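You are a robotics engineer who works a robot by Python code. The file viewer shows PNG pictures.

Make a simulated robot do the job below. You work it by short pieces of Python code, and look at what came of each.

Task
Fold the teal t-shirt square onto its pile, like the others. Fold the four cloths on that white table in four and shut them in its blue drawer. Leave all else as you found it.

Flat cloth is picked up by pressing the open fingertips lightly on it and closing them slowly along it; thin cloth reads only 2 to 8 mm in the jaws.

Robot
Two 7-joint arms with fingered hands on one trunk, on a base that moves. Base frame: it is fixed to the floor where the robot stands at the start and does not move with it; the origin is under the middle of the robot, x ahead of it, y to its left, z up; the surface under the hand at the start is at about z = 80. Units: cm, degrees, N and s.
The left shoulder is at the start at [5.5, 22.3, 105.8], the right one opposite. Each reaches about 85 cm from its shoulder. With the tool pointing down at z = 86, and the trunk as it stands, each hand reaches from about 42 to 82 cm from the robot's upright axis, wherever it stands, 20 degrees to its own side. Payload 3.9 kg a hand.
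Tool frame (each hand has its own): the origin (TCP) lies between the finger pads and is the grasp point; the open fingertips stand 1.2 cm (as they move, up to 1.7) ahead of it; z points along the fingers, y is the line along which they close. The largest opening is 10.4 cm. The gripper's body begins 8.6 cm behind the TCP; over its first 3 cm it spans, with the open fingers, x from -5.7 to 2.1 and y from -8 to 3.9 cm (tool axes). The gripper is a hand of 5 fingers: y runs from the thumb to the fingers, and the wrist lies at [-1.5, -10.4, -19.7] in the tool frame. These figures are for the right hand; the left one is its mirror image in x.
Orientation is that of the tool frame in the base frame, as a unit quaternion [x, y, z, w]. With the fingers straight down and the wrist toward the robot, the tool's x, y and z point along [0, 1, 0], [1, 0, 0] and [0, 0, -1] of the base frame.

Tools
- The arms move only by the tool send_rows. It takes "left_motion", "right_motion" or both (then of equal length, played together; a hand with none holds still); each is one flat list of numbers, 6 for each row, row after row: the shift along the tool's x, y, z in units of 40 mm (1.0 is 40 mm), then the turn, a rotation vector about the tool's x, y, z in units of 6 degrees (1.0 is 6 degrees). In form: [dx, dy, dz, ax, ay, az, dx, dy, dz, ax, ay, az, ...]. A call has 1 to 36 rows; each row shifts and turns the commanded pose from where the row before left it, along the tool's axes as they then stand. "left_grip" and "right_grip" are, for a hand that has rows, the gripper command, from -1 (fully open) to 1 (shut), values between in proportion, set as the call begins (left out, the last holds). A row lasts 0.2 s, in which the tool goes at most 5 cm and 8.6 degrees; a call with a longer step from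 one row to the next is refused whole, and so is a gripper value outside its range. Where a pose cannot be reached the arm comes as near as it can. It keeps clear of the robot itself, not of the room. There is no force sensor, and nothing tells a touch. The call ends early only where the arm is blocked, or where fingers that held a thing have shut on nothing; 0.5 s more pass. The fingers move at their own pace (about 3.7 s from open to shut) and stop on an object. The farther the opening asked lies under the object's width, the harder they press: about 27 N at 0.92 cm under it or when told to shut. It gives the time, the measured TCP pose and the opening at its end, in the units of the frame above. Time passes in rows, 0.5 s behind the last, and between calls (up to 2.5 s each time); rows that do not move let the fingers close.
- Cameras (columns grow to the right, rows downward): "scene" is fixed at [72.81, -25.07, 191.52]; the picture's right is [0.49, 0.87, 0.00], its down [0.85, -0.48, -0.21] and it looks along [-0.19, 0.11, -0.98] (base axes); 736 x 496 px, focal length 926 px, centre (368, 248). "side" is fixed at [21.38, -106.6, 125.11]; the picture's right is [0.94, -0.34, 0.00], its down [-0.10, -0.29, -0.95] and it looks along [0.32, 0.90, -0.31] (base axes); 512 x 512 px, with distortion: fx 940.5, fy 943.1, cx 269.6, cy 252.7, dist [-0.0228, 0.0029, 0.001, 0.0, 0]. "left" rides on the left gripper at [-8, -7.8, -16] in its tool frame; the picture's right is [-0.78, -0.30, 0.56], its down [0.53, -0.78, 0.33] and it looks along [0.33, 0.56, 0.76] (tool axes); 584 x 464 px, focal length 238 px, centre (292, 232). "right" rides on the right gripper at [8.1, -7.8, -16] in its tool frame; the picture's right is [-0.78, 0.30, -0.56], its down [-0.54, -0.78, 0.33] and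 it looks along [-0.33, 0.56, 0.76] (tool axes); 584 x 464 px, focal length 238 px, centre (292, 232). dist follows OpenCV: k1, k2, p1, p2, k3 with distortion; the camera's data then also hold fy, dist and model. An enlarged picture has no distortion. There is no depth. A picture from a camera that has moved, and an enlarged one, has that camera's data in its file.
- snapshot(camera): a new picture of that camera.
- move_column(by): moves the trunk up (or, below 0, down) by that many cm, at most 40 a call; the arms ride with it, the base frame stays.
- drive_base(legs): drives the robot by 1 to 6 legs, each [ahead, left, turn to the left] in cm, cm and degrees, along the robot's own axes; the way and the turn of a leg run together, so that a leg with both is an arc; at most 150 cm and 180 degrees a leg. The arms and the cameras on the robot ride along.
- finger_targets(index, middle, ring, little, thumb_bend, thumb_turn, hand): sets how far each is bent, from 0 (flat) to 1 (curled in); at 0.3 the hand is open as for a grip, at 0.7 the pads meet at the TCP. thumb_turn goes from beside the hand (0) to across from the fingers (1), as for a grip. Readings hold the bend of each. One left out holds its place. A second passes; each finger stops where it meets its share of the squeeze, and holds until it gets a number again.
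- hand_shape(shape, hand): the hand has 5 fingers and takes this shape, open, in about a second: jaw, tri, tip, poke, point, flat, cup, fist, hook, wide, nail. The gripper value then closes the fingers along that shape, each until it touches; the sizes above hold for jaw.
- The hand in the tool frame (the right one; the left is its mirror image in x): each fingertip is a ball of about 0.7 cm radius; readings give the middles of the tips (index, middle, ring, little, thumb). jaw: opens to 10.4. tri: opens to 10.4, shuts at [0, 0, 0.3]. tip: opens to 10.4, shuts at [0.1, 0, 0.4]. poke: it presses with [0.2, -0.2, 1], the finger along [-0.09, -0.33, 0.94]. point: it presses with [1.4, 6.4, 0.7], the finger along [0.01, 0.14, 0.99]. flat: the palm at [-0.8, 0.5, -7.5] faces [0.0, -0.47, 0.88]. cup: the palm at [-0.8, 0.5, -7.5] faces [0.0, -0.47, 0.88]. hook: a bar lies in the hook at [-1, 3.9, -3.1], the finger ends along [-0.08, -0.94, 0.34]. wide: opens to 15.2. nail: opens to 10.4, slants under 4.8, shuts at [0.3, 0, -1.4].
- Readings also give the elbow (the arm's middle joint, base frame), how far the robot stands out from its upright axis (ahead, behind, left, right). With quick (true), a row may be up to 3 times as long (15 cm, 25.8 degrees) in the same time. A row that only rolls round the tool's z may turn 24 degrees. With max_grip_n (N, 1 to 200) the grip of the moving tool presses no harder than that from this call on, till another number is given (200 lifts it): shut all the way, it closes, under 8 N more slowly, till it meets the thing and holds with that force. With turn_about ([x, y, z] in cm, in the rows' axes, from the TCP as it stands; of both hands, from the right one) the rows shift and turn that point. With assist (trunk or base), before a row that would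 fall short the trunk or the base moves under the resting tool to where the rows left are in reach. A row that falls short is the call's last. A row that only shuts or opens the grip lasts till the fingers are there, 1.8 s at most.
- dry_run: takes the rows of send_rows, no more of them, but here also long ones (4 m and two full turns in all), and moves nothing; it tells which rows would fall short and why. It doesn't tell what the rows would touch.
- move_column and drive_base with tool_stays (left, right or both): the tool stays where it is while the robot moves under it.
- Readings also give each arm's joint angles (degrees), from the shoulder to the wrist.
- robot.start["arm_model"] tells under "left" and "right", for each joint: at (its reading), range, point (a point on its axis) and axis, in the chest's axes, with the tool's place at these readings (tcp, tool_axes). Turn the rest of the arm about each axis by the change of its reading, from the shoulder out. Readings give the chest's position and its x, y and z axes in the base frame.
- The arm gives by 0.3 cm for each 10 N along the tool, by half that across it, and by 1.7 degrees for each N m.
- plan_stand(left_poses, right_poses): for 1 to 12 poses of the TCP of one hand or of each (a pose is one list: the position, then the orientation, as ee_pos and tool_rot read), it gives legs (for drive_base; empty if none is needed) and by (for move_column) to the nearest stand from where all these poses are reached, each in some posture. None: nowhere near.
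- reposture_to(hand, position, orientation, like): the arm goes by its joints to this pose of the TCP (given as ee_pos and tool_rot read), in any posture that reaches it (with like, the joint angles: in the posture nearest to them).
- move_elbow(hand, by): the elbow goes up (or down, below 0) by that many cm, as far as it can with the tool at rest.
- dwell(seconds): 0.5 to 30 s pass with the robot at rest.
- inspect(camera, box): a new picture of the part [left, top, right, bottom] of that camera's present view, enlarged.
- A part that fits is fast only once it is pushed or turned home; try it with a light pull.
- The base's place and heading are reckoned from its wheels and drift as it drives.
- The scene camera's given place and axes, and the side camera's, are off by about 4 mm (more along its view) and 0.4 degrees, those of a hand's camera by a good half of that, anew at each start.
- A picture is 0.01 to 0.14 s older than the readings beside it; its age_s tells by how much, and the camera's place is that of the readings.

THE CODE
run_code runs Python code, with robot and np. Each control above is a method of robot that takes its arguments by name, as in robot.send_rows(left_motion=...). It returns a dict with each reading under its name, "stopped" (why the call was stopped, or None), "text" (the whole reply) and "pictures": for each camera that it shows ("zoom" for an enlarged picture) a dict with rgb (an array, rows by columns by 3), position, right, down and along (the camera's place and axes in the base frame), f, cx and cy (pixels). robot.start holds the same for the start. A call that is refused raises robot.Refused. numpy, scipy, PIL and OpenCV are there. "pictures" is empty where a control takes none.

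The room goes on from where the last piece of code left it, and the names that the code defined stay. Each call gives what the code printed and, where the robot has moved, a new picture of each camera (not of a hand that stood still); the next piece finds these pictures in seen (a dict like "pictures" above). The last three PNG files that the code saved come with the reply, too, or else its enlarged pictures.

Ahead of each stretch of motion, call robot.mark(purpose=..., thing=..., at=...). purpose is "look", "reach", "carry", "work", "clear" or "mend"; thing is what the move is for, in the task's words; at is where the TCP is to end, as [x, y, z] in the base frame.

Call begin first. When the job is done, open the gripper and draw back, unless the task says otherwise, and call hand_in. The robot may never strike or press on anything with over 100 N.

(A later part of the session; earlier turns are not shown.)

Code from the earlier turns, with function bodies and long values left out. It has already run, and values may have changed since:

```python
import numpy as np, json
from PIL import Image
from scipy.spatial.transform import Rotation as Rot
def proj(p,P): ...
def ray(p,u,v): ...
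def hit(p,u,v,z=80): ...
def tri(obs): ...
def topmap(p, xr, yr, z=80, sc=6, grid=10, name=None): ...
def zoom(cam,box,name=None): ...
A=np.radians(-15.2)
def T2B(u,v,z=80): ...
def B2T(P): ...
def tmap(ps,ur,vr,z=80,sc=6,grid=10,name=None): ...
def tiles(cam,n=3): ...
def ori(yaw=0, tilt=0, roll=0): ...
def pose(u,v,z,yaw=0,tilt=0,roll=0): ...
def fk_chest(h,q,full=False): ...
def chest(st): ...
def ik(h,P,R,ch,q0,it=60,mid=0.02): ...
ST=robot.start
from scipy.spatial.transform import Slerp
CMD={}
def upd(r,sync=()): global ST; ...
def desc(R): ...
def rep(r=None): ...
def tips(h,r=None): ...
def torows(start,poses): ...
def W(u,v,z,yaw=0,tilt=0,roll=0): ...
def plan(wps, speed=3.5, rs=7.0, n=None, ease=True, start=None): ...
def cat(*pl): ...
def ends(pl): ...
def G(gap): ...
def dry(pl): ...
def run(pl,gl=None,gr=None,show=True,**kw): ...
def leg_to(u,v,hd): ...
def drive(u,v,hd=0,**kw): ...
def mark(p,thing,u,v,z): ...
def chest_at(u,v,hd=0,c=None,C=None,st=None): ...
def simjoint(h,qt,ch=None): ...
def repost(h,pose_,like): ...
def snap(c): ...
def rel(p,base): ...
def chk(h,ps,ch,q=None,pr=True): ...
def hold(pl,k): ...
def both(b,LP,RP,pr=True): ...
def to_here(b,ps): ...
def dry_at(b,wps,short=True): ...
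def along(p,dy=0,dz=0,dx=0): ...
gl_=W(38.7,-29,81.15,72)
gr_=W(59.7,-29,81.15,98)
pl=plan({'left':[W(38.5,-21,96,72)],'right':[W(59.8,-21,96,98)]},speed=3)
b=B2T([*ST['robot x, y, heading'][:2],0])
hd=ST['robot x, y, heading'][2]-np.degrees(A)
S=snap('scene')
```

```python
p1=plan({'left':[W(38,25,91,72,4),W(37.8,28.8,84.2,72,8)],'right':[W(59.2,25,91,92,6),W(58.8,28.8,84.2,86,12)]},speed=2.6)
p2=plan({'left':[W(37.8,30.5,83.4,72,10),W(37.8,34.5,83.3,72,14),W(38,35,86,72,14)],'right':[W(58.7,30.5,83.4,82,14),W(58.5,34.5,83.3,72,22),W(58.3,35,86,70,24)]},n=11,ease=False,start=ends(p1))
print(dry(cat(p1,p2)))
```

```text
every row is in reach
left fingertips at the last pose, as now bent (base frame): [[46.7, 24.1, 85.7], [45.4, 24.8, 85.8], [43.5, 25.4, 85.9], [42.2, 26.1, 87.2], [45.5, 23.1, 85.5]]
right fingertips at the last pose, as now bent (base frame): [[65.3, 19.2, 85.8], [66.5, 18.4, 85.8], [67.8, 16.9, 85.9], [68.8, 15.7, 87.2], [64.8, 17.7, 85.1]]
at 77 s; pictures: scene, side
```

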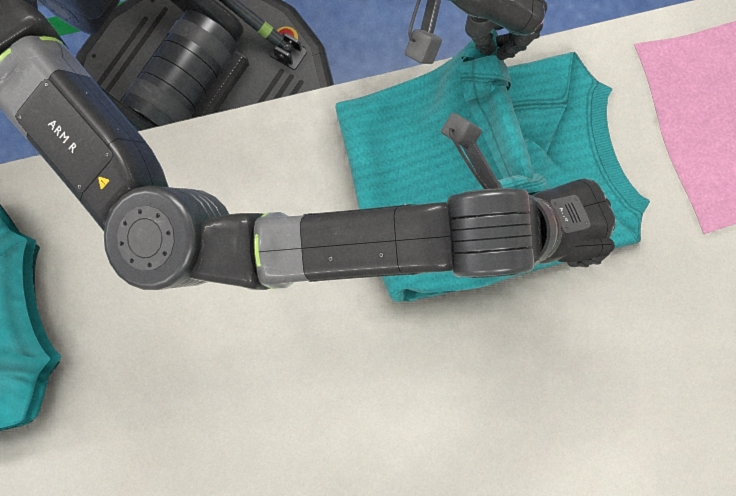

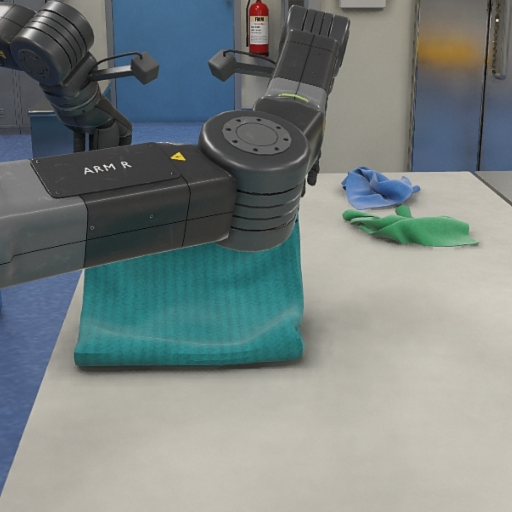

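```python
run(p1,show=False)
mark('clear','teal t-shirt',38,12,92)
p2=plan({'left':[W(37.8,30.5,83.5,68,10),W(38,35,83.5,58,12),W(38,35.5,87,56,12)],'right':[W(58.7,30.5,83.6,82,14),W(58.5,35,83.8,72,22),W(58.3,35.5,87.3,70,24)]},n=11,ease=False)
p3=plan({'left':[W(38,28,92,60,8),W(37.6,8,91,70,0)],'right':[W(58.5,28,92,80,12),W(58.8,8,91,96,0)]},speed=4.2,start=ends(p2))
print(dry(cat(p2,p3)))
run(cat(p2,p3),gl=3.0,gr=3.0)
S=snap('scene')
tmap([S],(28,72),(-15,50),z=81.5,sc=14,grid=5,name='a.png')
```

```text
every row is in reach
left fingertips at the last pose, as now bent (base frame): [[39.2, -1.9, 90.5], [38.0, -1.2, 90.6], [36.1, -0.5, 90.9], [35.0, 0.5, 92.2], [38.0, -2.9, 90.7]]
right fingertips at the last pose, as now bent (base frame): [[58.3, -7.3, 90.5], [59.7, -7.4, 90.5], [61.5, -8.2, 90.9], [63.1, -8.2, 92.2], [58.6, -8.9, 90.6]]
t 84.4 stopped None | base [  3.9 -20.7] 44.0 chest [0.31, -20.44, 106.46] [0.8638, 0.4783, -0.158] [-18.2, 21.0] [66.0, 42.0, 30.0, 52.0]
  left [37.68  8.   91.07] cmd [37.6  8.  91. ] dR 0.3 gap 3.01 q [119, 6, -99, 109, -103, 100, -54] el [ 14.  22. 117.]
  right [58.75  7.86 91.  ] cmd [58.8  8.  91. ] dR 0.2 gap 2.98 q [90, 44, -68, 87, 90, -69, -12] el [ 56. -31. 103.]
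at 84 s; pictures: scene, right, left, side, a.png
```

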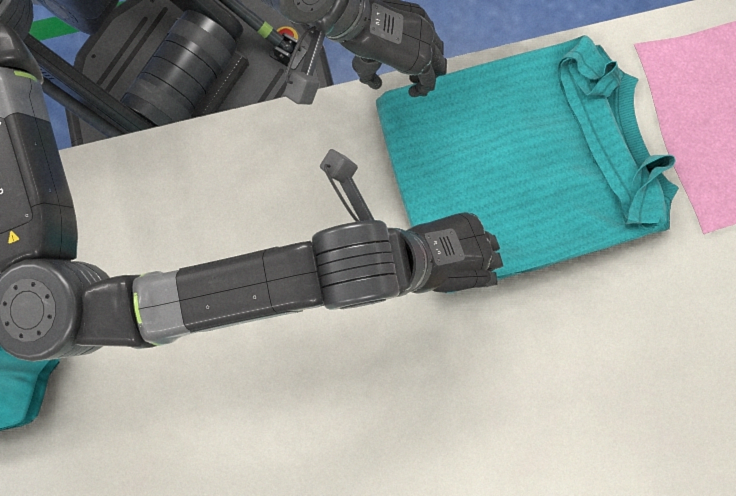

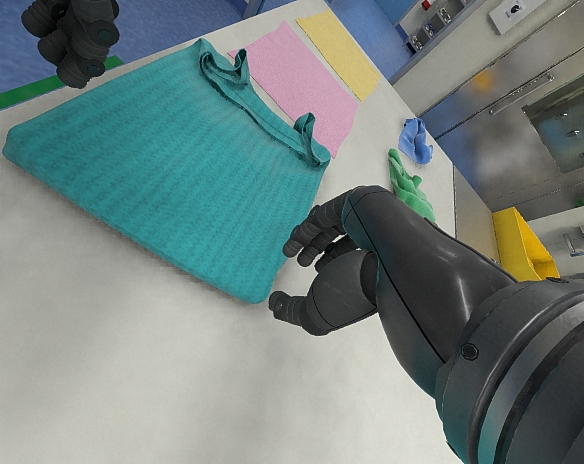

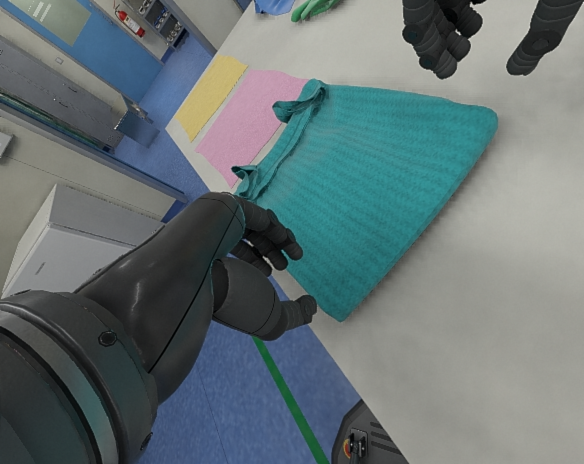

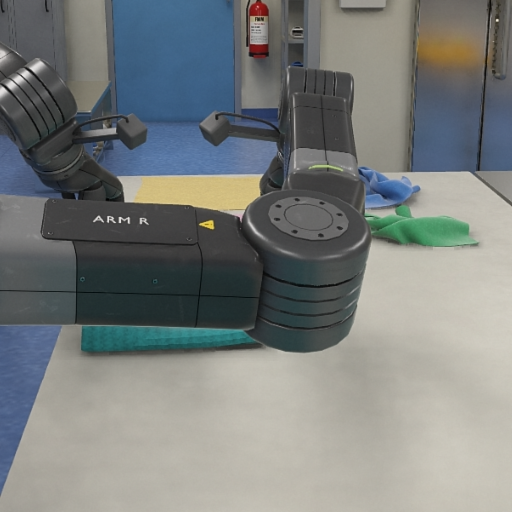

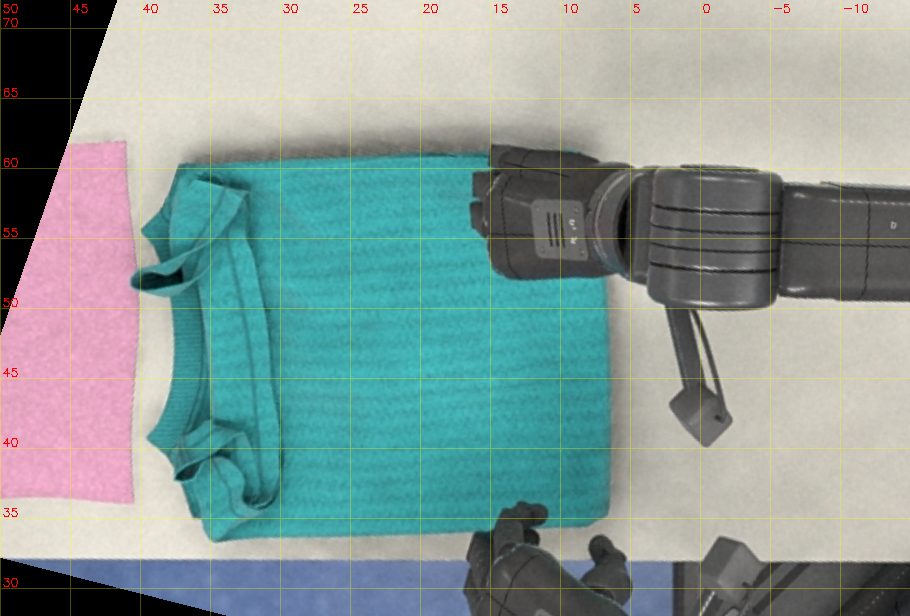

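```python
def rel2tab(b,x,y):
    h=np.radians(b[2]); return b[0]+x*np.cos(h)-y*np.sin(h), b[1]+x*np.sin(h)+y*np.cos(h)
def tab2rel(b,u,v):
    h=np.radians(b[2]); du,dv=u-b[0],v-b[1]; return du*np.cos(h)+dv*np.sin(h), -du*np.sin(h)+dv*np.cos(h)
for b in [(5,-21,-50),(5,-21,-55)]:
    LP=[W(60.6,-42,116.5,-90,25),W(60.6,-57,103,-88,15),W(60.6,-72.5,89,-84,8)]
    RP=[W(39.6,-42,116.5,-66,25),W(39.6,-57,103,-66,15),W(39.6,-72.5,89,-66,8)]
    print([np.round(tab2rel(b,*B2T(p[0])[:2]),1) for p in LP+RP])
    both(b,LP,RP)
    print(dry_at(b,{'left':LP,'right':RP}))
```

```text
[array([51.8, 29.1]), array([63.3, 19.5]), array([75.2,  9.5]), array([38.3, 13. ]), array([49.8,  3.4]), array([61.7, -6.6])]
base (5, -21, -50)
  left [ 60.6 -42.  116.5] [91, 59, -29, 95, -84, 83, -172] 0.79 11.8 el [ 58.  -7. 105.]
  left [ 60.6 -57.  103. ] [102, 48, -69, 85, -89, 61, -172] 0.59 8.8 el [ 58. -14. 108.]
  left [ 60.6 -72.5  89. ] [97, 18, -82, 46, -90, 49, -172] 1.11 16.5 el [ 52. -30. 105.]
  right [ 39.6 -42.  116.5] [157, -12, -90, 88, 89, -105, 108] 0.0 0.0 el [  9. -47. 133.]
  right [ 39.6 -57.  103. ] [135, 5, -101, 102, 74, -94, 109] 0.0 0.0 el [  8. -61. 125.]
  right [ 39.6 -72.5  89. ] [104, 21, -94, 93, 49, -86, 90] 0.0 0.0 el [  4. -70. 108.]
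left hand would fall short: row 1, 2, 3 (row 1: joint 7 at its end (1 is at the shoulder); short by 3.9 cm and 7.0 degrees; another posture of the arm reaches the last pose; with assist the robot looks for a place from which the rows are in reach)
[array([49.1, 33.5]), array([61.4, 24.9]), array([74.1, 16. ]), array([37. , 16.3]), array([49.3,  7.7]), array([62. , -1.2])]
base (5, -21, -55)
  left [ 60.6 -42.  116.5] [88, 66, -24, 98, -82, 84, -172] 0.73 10.8 el [ 59.  -7. 105.]
  left [ 60.6 -57.  103. ] [101, 56, -68, 90, -90, 61, -172] 0.46 6.8 el [ 59. -14. 107.]
  left [ 60.6 -72.5  89. ] [98, 28, -86, 56, -91, 48, -172] 0.69 10.3 el [ 55. -30. 106.]
  right [ 39.6 -42.  116.5] [156, -16, -87, 85, 87, -104, 106] 0.0 0.0 el [  8. -46. 132.]
  right [ 39.6 -57.  103. ] [133, 0, -98, 98, 73, -93, 106] 0.0 0.0 el [  7. -60. 124.]
  right [ 39.6 -72.5  89. ] [103, 14, -93, 87, 49, -85, 87] 0.0 0.0 el [  4. -69. 108.]
left hand would fall short: row 1, 2, 3 (row 1: joint 7 at its end (1 is at the shoulder); short by 3.9 cm and 6.0 degrees; another posture of the arm reaches the last pose; with assist the robot looks for a place from which the rows are in reach)
at 84 s; pictures: scene, side
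```

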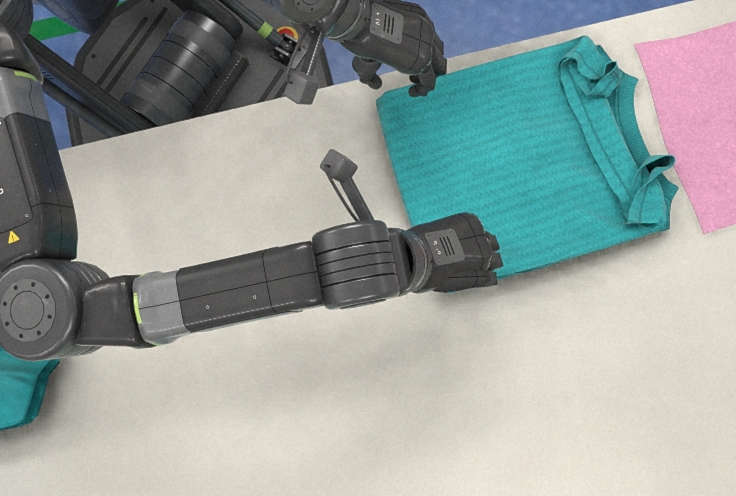

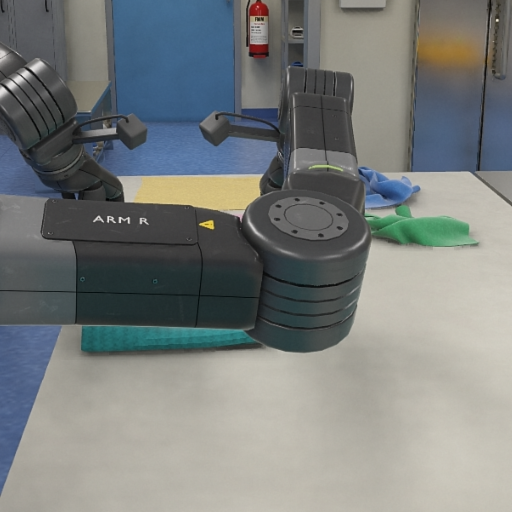

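```python
b=(5,-21,-55)
LP=[W(60.6,-42,116.5,-72,20),W(60.6,-57,103,-72,12),W(60.6,-72.5,89,-66,4)]
RP=[W(39.6,-42,116.5,-58,25),W(39.6,-57,103,-60,15),W(39.6,-72.5,89,-62,5)]
both(b,LP,RP)
print(dry_at(b,{'left':LP,'right':RP}))
b0=(3.9,-20.7,44)
LP0=[W(37.4,9.3,81.6,88,8),W(37.6,12,95,88,10),W(37.6,14,112,85,20)]
RP0=[W(58.4,9.3,81.6,106,8),W(58.4,12,95,106,10),W(58.4,14,112,103,20)]
both(b0,LP0,RP0)
print(dry_at(b0,{'left':LP0,'right':RP0}))
tmap([snap('left')],(28,68),(-5,40),z=81.3,sc=14,grid=5,name='a.png')
tmap([snap('right')],(28,68),(-5,40),z=81.3,sc=14,grid=5,name='b.png')
```

```text
base (5, -21, -55)
  left [ 60.6 -42.  116.5] [118, 73, -62, 104, -89, 79, -162] 0.0 0.0 el [ 58.  -4. 110.]
  left [ 60.6 -57.  103. ] [114, 56, -85, 95, -100, 62, -154] 0.0 0.0 el [ 59. -14. 111.]
  left [ 60.6 -72.5  89. ] [104, 25, -97, 58, -101, 51, -152] 0.0 0.0 el [ 54. -31. 108.]
  right [ 39.6 -42.  116.5] [153, -11, -84, 91, 83, -100, 103] 0.0 0.0 el [  7. -49. 132.]
  right [ 39.6 -57.  103. ] [131, 3, -96, 101, 70, -91, 102] 0.0 0.0 el [  6. -62. 123.]
  right [ 39.6 -72.5  89. ] [102, 15, -91, 86, 52, -82, 81] 0.0 0.0 el [  3. -69. 108.]
every row is in reach
base (3.9, -20.7, 44)
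  left [37.4  9.3 81.6] [118, -8, -118, 101, -100, 95, -31] 0.0 0.0 el [ 19.  16. 116.]
  left [37.6 12.  95. ] [136, -2, -113, 101, -89, 97, -44] 0.0 0.0 el [ 14.  16. 125.]
  left [ 37.6  14.  112. ] [152, 1, -109, 91, -87, 105, -65] 0.0 0.0 el [  8.  12. 132.]
  right [58.4  9.3 81.6] [71, 41, -55, 82, 90, -62, -33] 0.0 0.0 el [ 55. -31.  95.]
  right [58.4 12.  95. ] [86, 37, -55, 78, 94, -71, -27] 0.0 0.0 el [ 56. -28. 101.]
  right [ 58.4  14.  112. ] [102, 32, -50, 67, 98, -76, -22] 0.0 0.0 el [ 55. -24. 109.]
every row is in reach
at 84 s; pictures: scene, side, a.png, b.png
```

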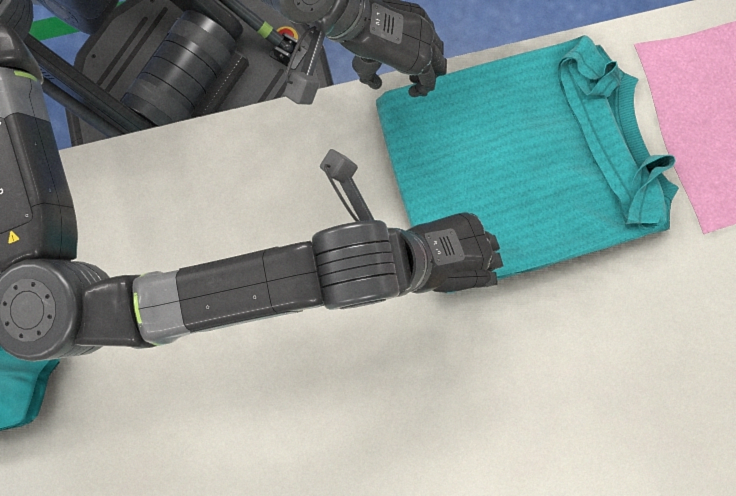

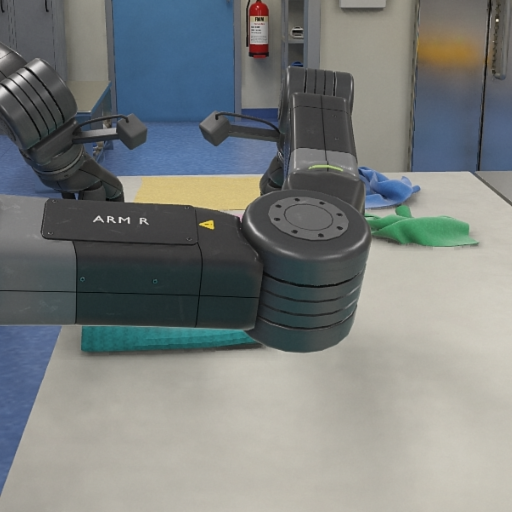

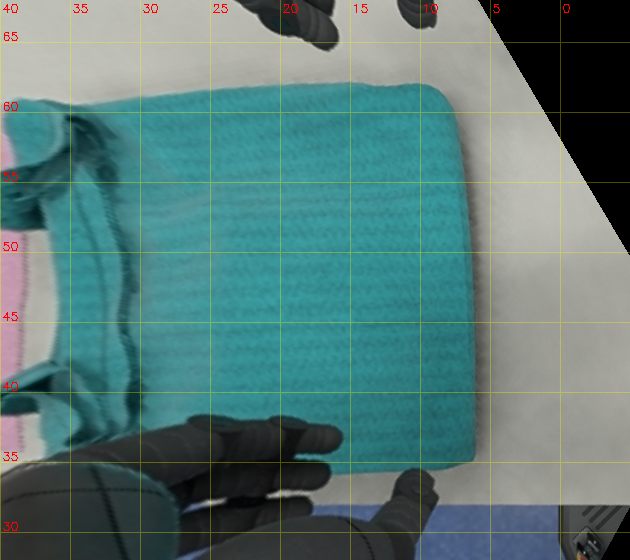

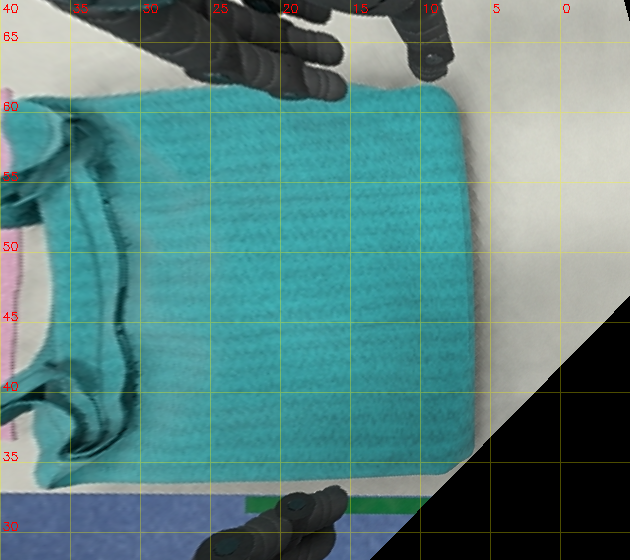

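```python
mark('reach','teal t-shirt',38,8.4,81.3)
gl_=W(38,8.35,81.3,88,8);gr_=W(58,9.1,81.3,104,8)
pl=plan({'left':[along(gl_,dz=3.5)],'right':[along(gr_,dz=3.5)]},n=5)
pl=cat(pl,plan({'left':[gl_],'right':[gr_]},n=3,ease=False,start=ends(pl)))
print(dry(pl))
run(pl,gl=5.1,gr=5.1)
print(tips('left'),tips('right'))
za=zoom('right',[180,180,380,380],'z1.png')
zb=zoom('left',[220,180,420,380],'z2.png')
```

```text
every row is in reach
left fingertips at the last pose, as now bent (base frame): [[40.2, 0.1, 81.2], [38.5, 0.6, 81.2], [37.0, 1.0, 81.5], [35.5, 1.5, 82.8], [38.3, -4.0, 80.7]]
right fingertips at the last pose, as now bent (base frame): [[57.7, -4.2, 81.2], [59.4, -4.2, 81.2], [61.1, -4.2, 81.6], [62.5, -4.3, 82.8], [58.2, -8.7, 80.7]]
t 86.5 stopped None | base [  3.9 -20.7] 44.0 chest [0.17, -20.54, 106.44] [0.8641, 0.4783, -0.1567] [-18.2, 21.0] [66.0, 42.0, 28.0, 52.0]
  left [38.13  8.28 81.66] cmd [38.    8.35 81.3 ] dR 0.2 gap 5.08 q [102, -3, -103, 99, -115, 114, -36] el [ 19.  19. 107.]
  right [57.98  8.97 81.69] cmd [58.   9.1 81.3] dR 0.3 gap 5.09 q [78, 45, -68, 85, 94, -54, -29] el [ 56. -33.  98.]
[[38.87 11.45 81.65]
 [37.16 11.59 81.78]
 [35.55 11.69 82.  ]
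 [33.98 11.73 83.28]
 [38.05  5.09 80.87]] [[56.65 11.9  81.72]
 [58.28 12.38 81.7 ]
 [59.92 12.74 82.17]
 [61.16 13.09 83.36]
 [58.79  5.79 80.94]]
at 87 s; pictures: scene, right, left, side, z1.png, z2.png
```

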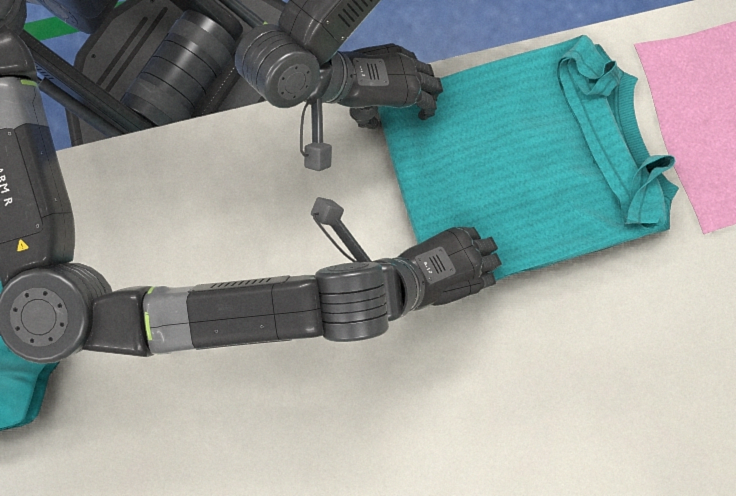

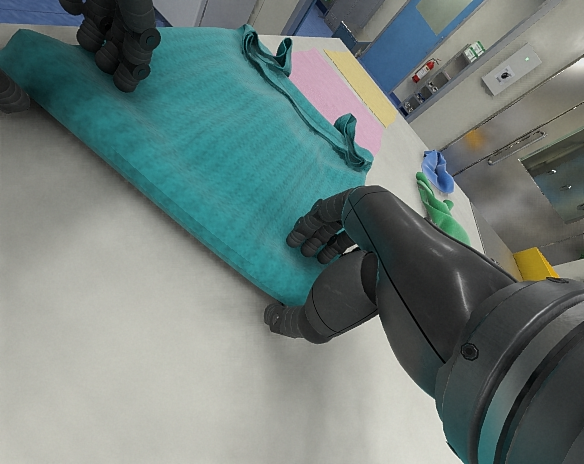

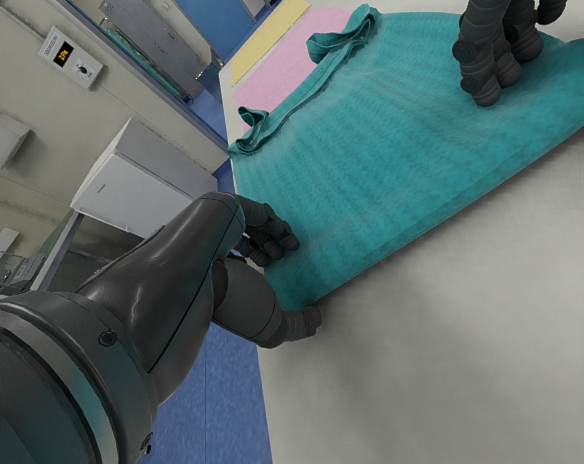

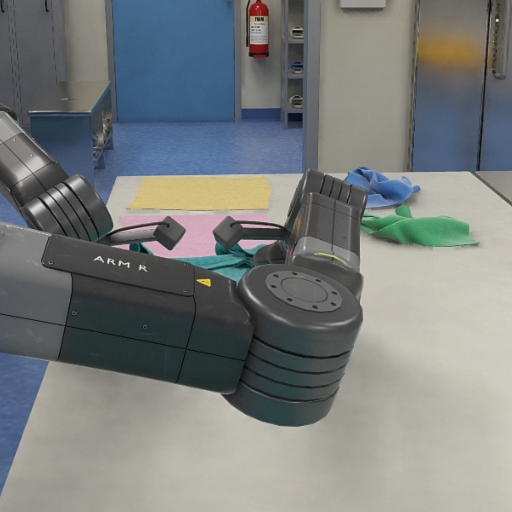

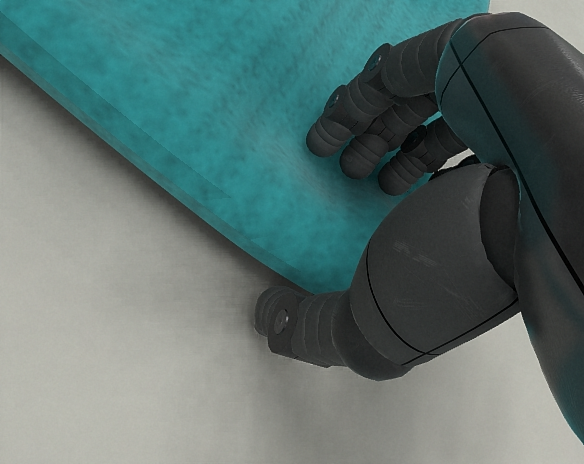

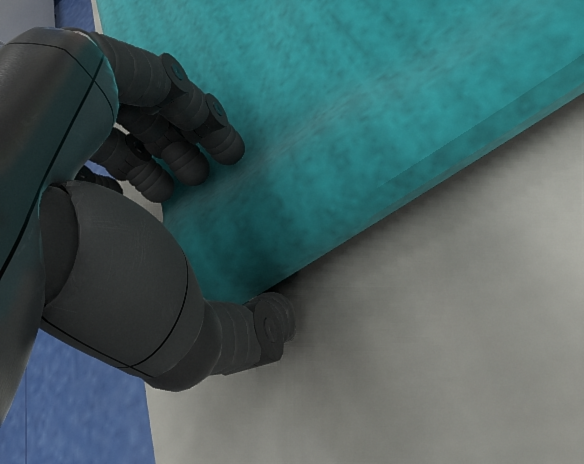

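```python
pl=hold(plan({'left':[W(38.05,10.3,81.6,88,8)],'right':[W(57.8,11.0,81.6,104,8)]},n=9,ease=False),3)
run(pl,gl=0,gr=0)
print(tips('left'),tips('right'))
za=zoom('right',[180,180,380,380],'z1.png')
zb=zoom('left',[220,180,420,380],'z2.png')
```

```text
t 89.6 stopped None | base [  3.9 -20.7] 43.9 chest [0.19, -20.53, 106.47] [0.8642, 0.4782, -0.1566] [-18.2, 21.0] [66.0, 42.0, 28.0, 51.0]
  left [38.25 10.31 81.91] cmd [38.05 10.3  81.6 ] dR 0.4 gap 0.67 q [106, -2, -107, 100, -113, 109, -37] el [ 18.  20. 109.]
  right [57.72 10.91 81.86] cmd [57.8 11.  81.6] dR 0.3 gap 0.0 q [78, 42, -68, 83, 94, -54, -28] el [ 55. -31.  98.]
[[38.68 11.3  81.66]
 [37.07 11.19 81.7 ]
 [35.46 10.9  81.92]
 [34.02 10.73 83.18]
 [38.3   9.16 81.51]] [[57.14 10.75 81.66]
 [58.6  11.45 81.61]
 [60.38 11.67 81.77]
 [61.88 12.01 83.12]
 [57.91  9.19 81.34]]
at 90 s; pictures: scene, right, left, side, z1.png, z2.png
```

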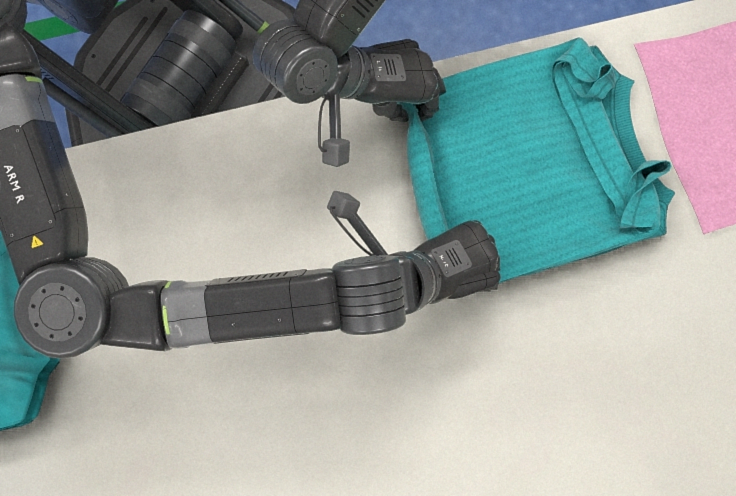

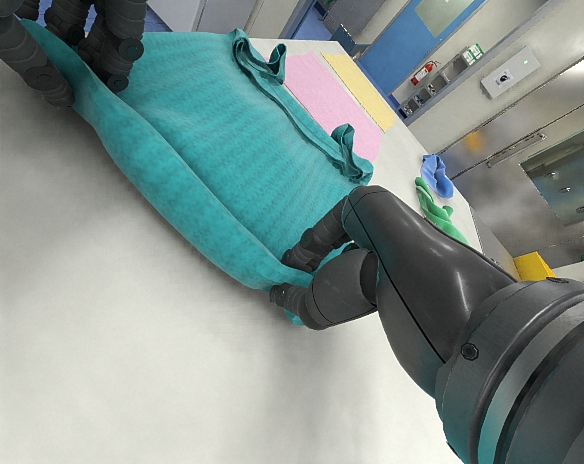

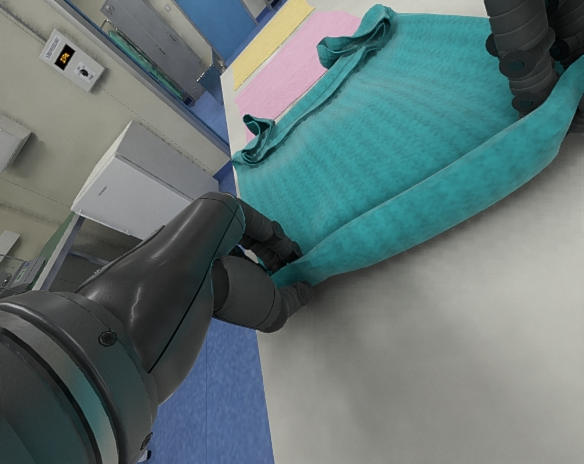

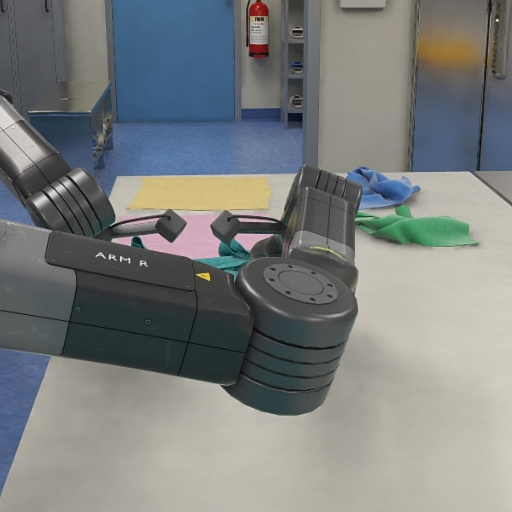

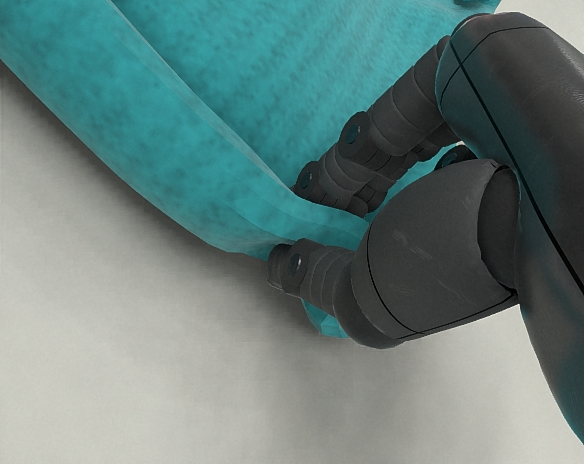

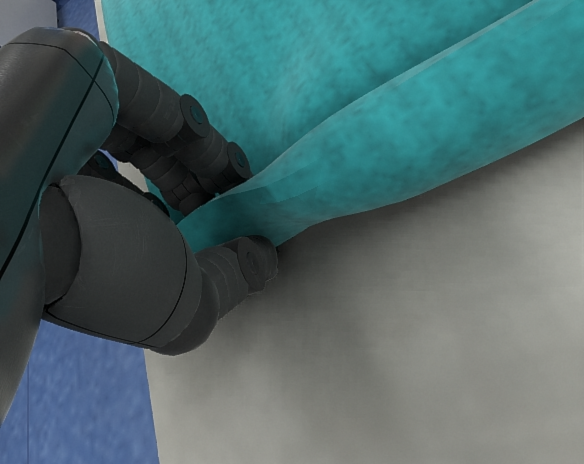

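```python
mark('carry','teal t-shirt',50,-72,89)
pl=plan({'left':[W(38.3,12,87,87,8),W(39.5,15,98,82,12),W(41,16,110,76,20)],'right':[W(58,12.6,87,103,8),W(59.4,15,98,99,12),W(60.9,14.5,110,94,20)]},speed=2.8)
print(dry(pl))
run(pl)
```

```text
every row is in reach
left fingertips at the last pose, as now bent (base frame): [[44.9, 5.2, 109.9], [43.2, 6.0, 109.9], [41.6, 6.5, 110.1], [40.1, 6.7, 111.3], [43.5, 3.6, 109.4]]
right fingertips at the last pose, as now bent (base frame): [[61.9, -1.7, 109.7], [63.5, -2.0, 109.8], [65.3, -2.5, 109.9], [66.7, -3.1, 111.2], [62.0, -3.6, 109.1]]
t 93.4 stopped None | base [  3.9 -20.7] 44.0 chest [0.39, -20.4, 106.3] [0.8635, 0.4781, -0.1605] [-18.2, 21.0] [70.0, 42.0, 29.0, 48.0]
  left [ 41.01  16.02 109.99] cmd [ 41.  16. 110.] dR 0.3 gap 0.0 q [141, 5, -102, 92, -102, 104, -72] el [ 10.  17. 128.]
  right [ 60.95  14.31 109.94] cmd [ 60.9  14.5 110. ] dR 0.2 gap 0.0 q [104, 36, -59, 71, 96, -68, -15] el [ 56. -27. 109.]
at 94 s; pictures: scene, right, left, side
```

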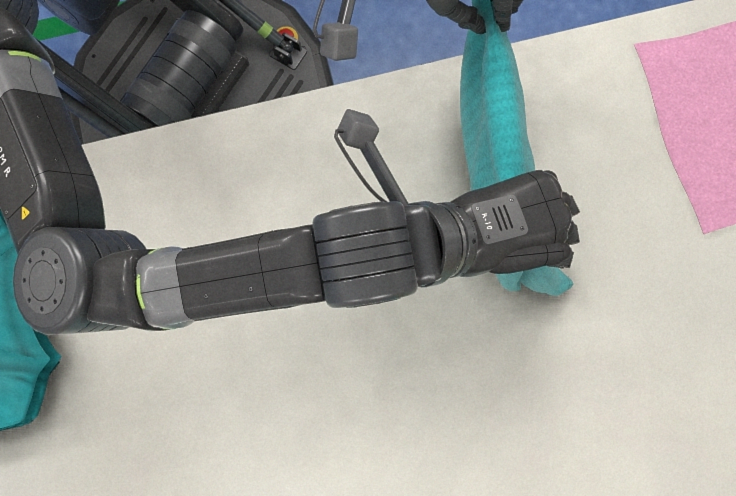

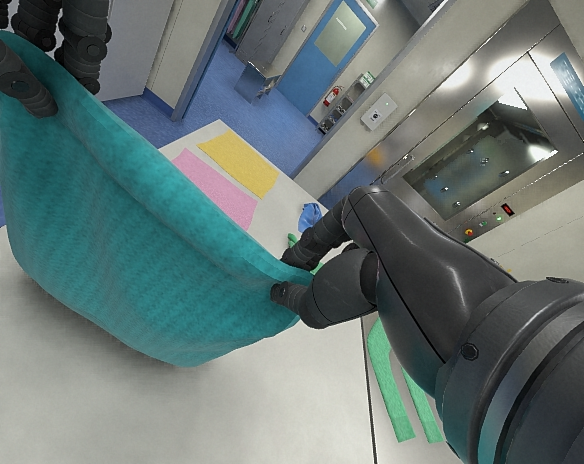

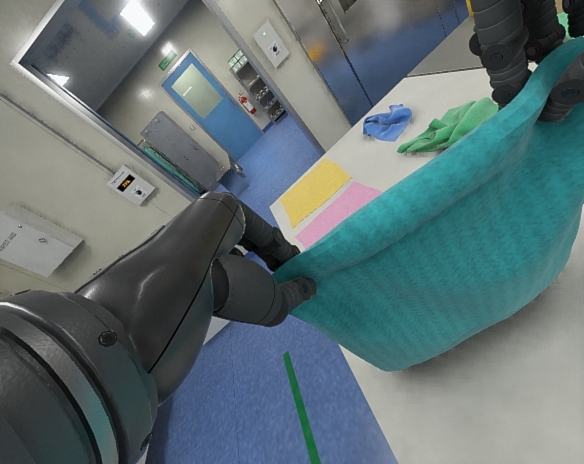

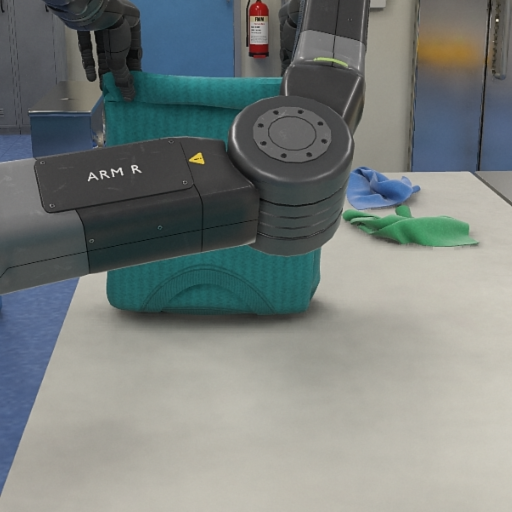

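```python
pl=plan({'left':[W(41.5,18,118,68,22)],'right':[W(60.3,11.3,118,85,24)]},speed=2.5)
print(dry(pl))
run(pl,show=False)
drive(5,-13,0)
za=zoom('side',[0,0,512,512],'z1.png')
```

```text
every row is in reach
left fingertips at the last pose, as now bent (base frame): [[45.9, 7.0, 117.8], [44.5, 7.6, 117.8], [42.6, 8.3, 118.0], [41.2, 8.8, 119.2], [44.6, 5.5, 117.3]]
right fingertips at the last pose, as now bent (base frame): [[60.6, -4.4, 117.7], [62.1, -4.9, 117.8], [63.8, -5.9, 117.9], [65.0, -6.8, 119.1], [60.5, -6.2, 117.0]]
t 98.7 stopped None | base [  5.4 -13. ] 0.9 chest [3.53, -14.6, 106.22] [0.9555, -0.2467, -0.1616] [-18.0, 21.1] [67.0, 42.0, 31.0, 50.0]
  left [ 59.06 -10.45 118.  ] cmd [ 59.06 -10.45 118.  ] dR 0.0 gap 0.0 q [146, 8, -99, 86, -103, 100, -88] el [ 33.  13. 129.]
  right [ 68.01 -28.3  117.94] cmd [ 68.01 -28.3  117.94] dR 0.0 gap 0.0 q [112, 40, -60, 77, 93, -69, -1] el [ 37. -55. 112.]
at 99 s; pictures: scene, right, left, side, z1.png
```

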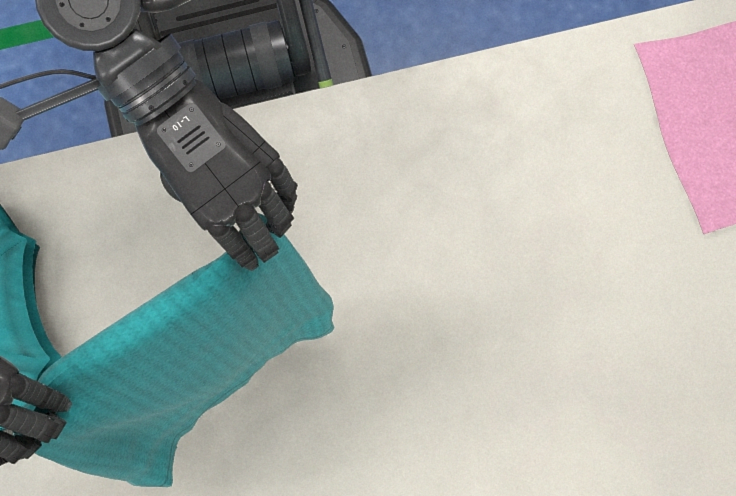

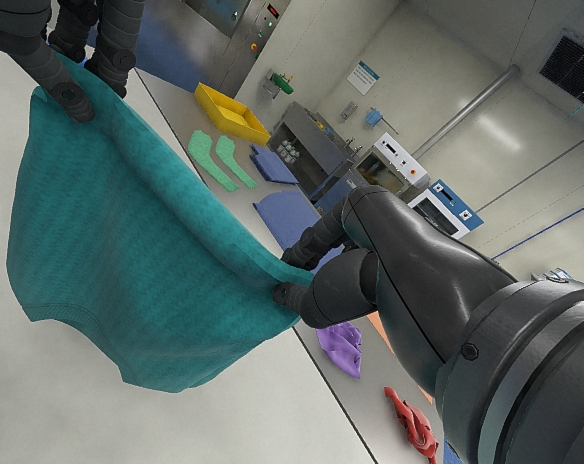

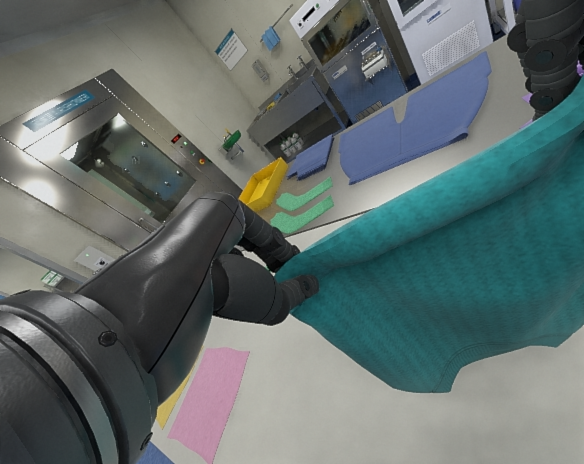

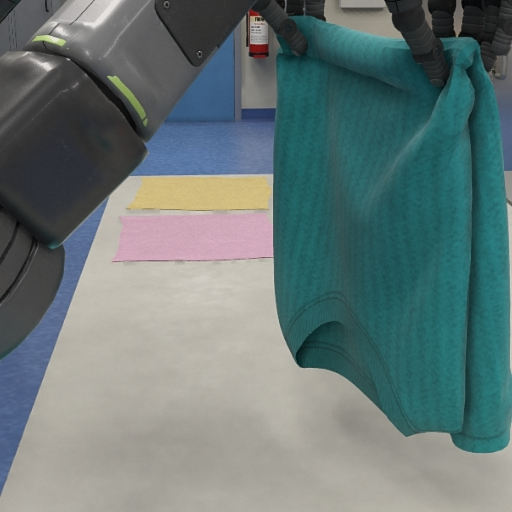

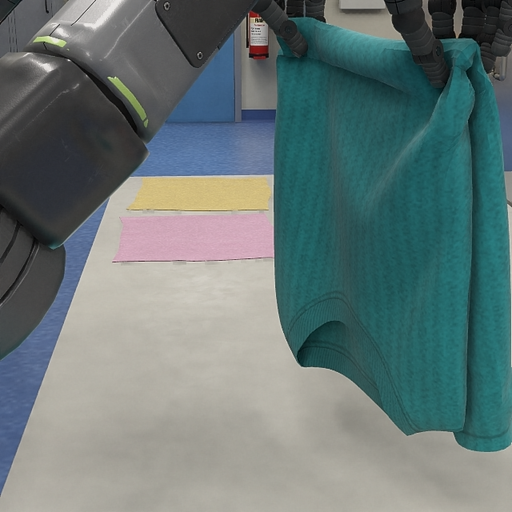

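```python
Sd=snap('side');S=snap('scene');Rr=snap('right');Ll=snap('left')
Image.fromarray(np.hstack([S['rgb'][:464],Rr['rgb']])).save('a.png')
for n,o in [('hem right',[(Sd,492,451),(S,170,486)]),('collar tip right',[(Sd,408,434),(Rr,123,382)]),('collar tip right2',[(Ll,556,347),(Rr,123,382)]),('collar tip left',[(Sd,300,365),(Rr,30,321)]),('collar tip left2',[(Ll,450,392),(Rr,30,321)]),('shoulder R',[(Sd,455,431),(Rr,178,392)])]:
    X,e=tri(o);print(n,B2T(X).round(1),e)
```

```text
hem right [ 74.2 -27.4  84. ] [np.float64(0.88), np.float64(0.88)]
collar tip right [ 66.2 -24.8  84.6] [np.float64(0.2), np.float64(0.2)]
collar tip right2 [ 65.6 -25.   85.8] [np.float64(0.03), np.float64(0.03)]
collar tip left [ 58.5 -12.4  85.9] [np.float64(0.23), np.float64(0.23)]
collar tip left2 [ 58.4 -13.3  87.8] [np.float64(0.06), np.float64(0.06)]
shoulder R [ 69.7 -30.2  88.1] [np.float64(0.77), np.float64(0.77)]
at 100 s; pictures: a.png
```

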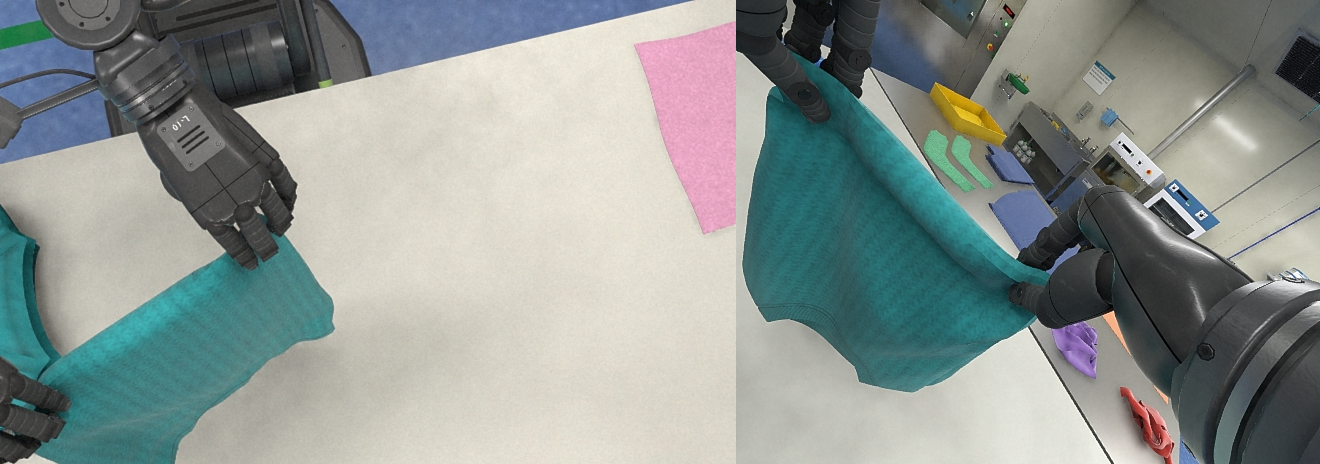

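```python
def base_now():
    b=B2T([*ST['robot x, y, heading'][:2],0]); return (b[0],b[1],ST['robot x, y, heading'][2]-np.degrees(A))
bL=(5,-21,-55)
tl=to_here(bL,[W(60.1,-42,116,-72,20)])[0]; tr=to_here(bL,[W(40.1,-42,116,-58,25)])[0]
def pairpath(l1,r1,n):
    l0,r0=CMD['left'],CMD['right']; out={'left':[],'right':[]}
    d0=l0[0]-r0[0];d1=l1[0]-r1[0];a0=np.arctan2(d0[1],d0[0]);a1=np.arctan2(d1[1],d1[0]);a1=a0+(a1-a0+np.pi)%(2*np.pi)-np.pi
    for t in np.linspace(0,1,n+1)[1:]:
        m=(1-t)*(l0[0]+r0[0])/2+t*(l1[0]+r1[0])/2; a=a0+t*(a1-a0); D=(1-t)*np.linalg.norm(d0[:2])+t*np.linalg.norm(d1[:2])
        d=np.array([np.cos(a)*D,np.sin(a)*D,(1-t)*d0[2]+t*d1[2]])/2
        out['left'].append((m+d,Slerp([0,1],Rot.concatenate([l0[1],l1[1]]))(t)));out['right'].append((m-d,Slerp([0,1],Rot.concatenate([r0[1],r1[1]]))(t)))
    return out
pl=plan(pairpath(tl,tr,5),speed=3.2,rs=5)
print(len(pl['left']),dry(pl))
run(pl)
```

```text
15 every row is in reach
left fingertips at the last pose, as now bent (base frame): [[57.9, 4.9, 115.7], [58.3, 6.4, 115.7], [58.7, 8.3, 115.9], [59.3, 9.7, 117.1], [56.1, 5.7, 115.3]]
right fingertips at the last pose, as now bent (base frame): [[42.6, -6.5, 115.6], [42.2, -8.0, 115.7], [41.4, -9.7, 115.8], [40.5, -11.0, 117.1], [40.8, -6.6, 114.9]]
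t 103.0 stopped None | base [  5.4 -13. ] 0.9 chest [3.46, -14.15, 106.19] [0.9556, -0.2473, -0.1602] [-18.0, 21.1] [52.0, 42.0, 60.0, 28.0]
  left [ 53.52  21.02 115.91] cmd [ 53.7   20.81 116.  ] dR 0.2 gap 0.0 q [143, 75, -91, 106, -84, 72, -161] el [ 18.  40. 113.]
  right [ 42.42   4.53 115.88] cmd [ 42.49   4.25 116.  ] dR 0.6 gap 0.0 q [150, -12, -82, 90, 80, -103, 102] el [ 31. -26. 130.]
at 103 s; pictures: scene, right, left, side
```

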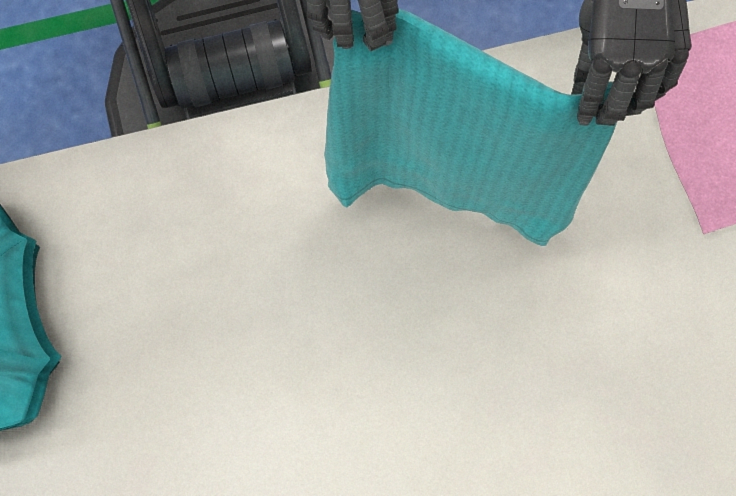

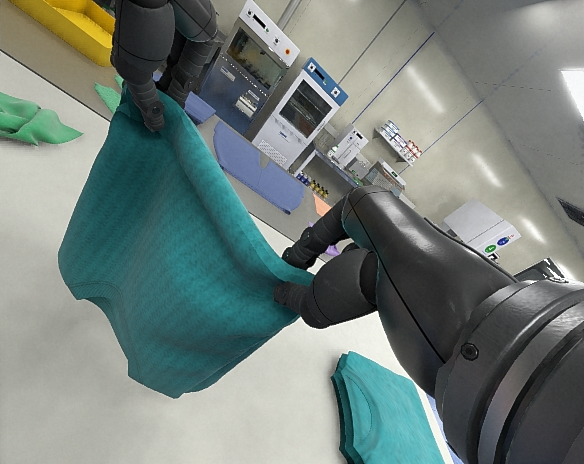

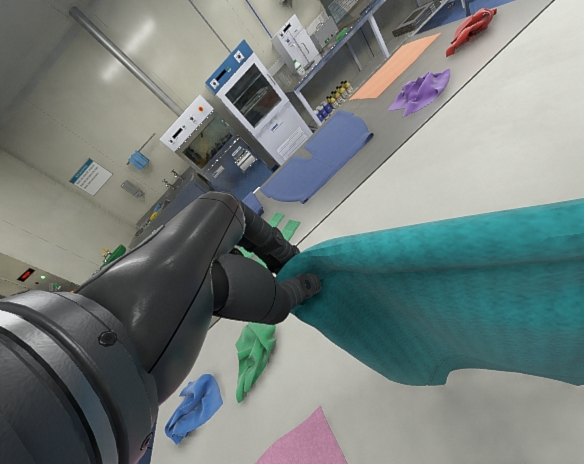

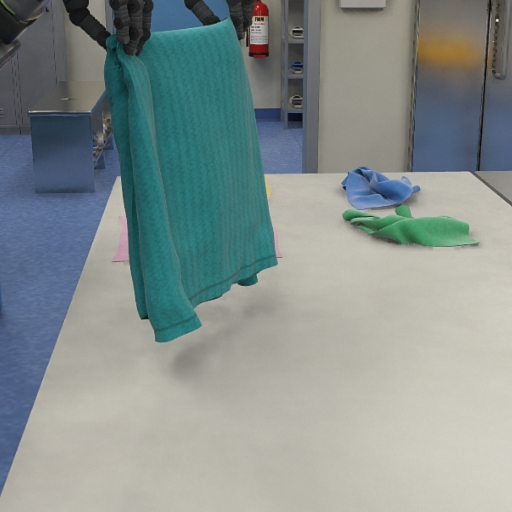

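```python
drive(5,-6,-55)
S=snap('scene');Rr=snap('right');Ll=snap('left');Sd=snap('side')
tmap([Rr],(20,80),(-95,-5),z=80,sc=10,grid=5,name='a.png')
tmap([Ll],(20,110),(-95,25),z=80,sc=8,grid=5,name='b.png')
```

```text
t 108.1 stopped None | base [ 4.8 -5.8] -54.3 chest [3.98, -8.64, 106.19] [0.3458, -0.9245, -0.1602] [-18.0, 21.2] [52.0, 42.0, 60.0, 28.0]
  left [ 60.44 -25.95 115.91] cmd [ 60.44 -25.95 115.91] dR 0.0 gap 0.0 q [143, 75, -91, 106, -84, 72, -161] el [ 56.  14. 113.]
  right [ 40.58 -26.35 115.87] cmd [ 40.58 -26.35 115.87] dR 0.0 gap 0.0 q [150, -12, -82, 90, 79, -102, 102] el [  9. -34. 130.]
at 109 s; pictures: scene, right, left, side, a.png, b.png
```

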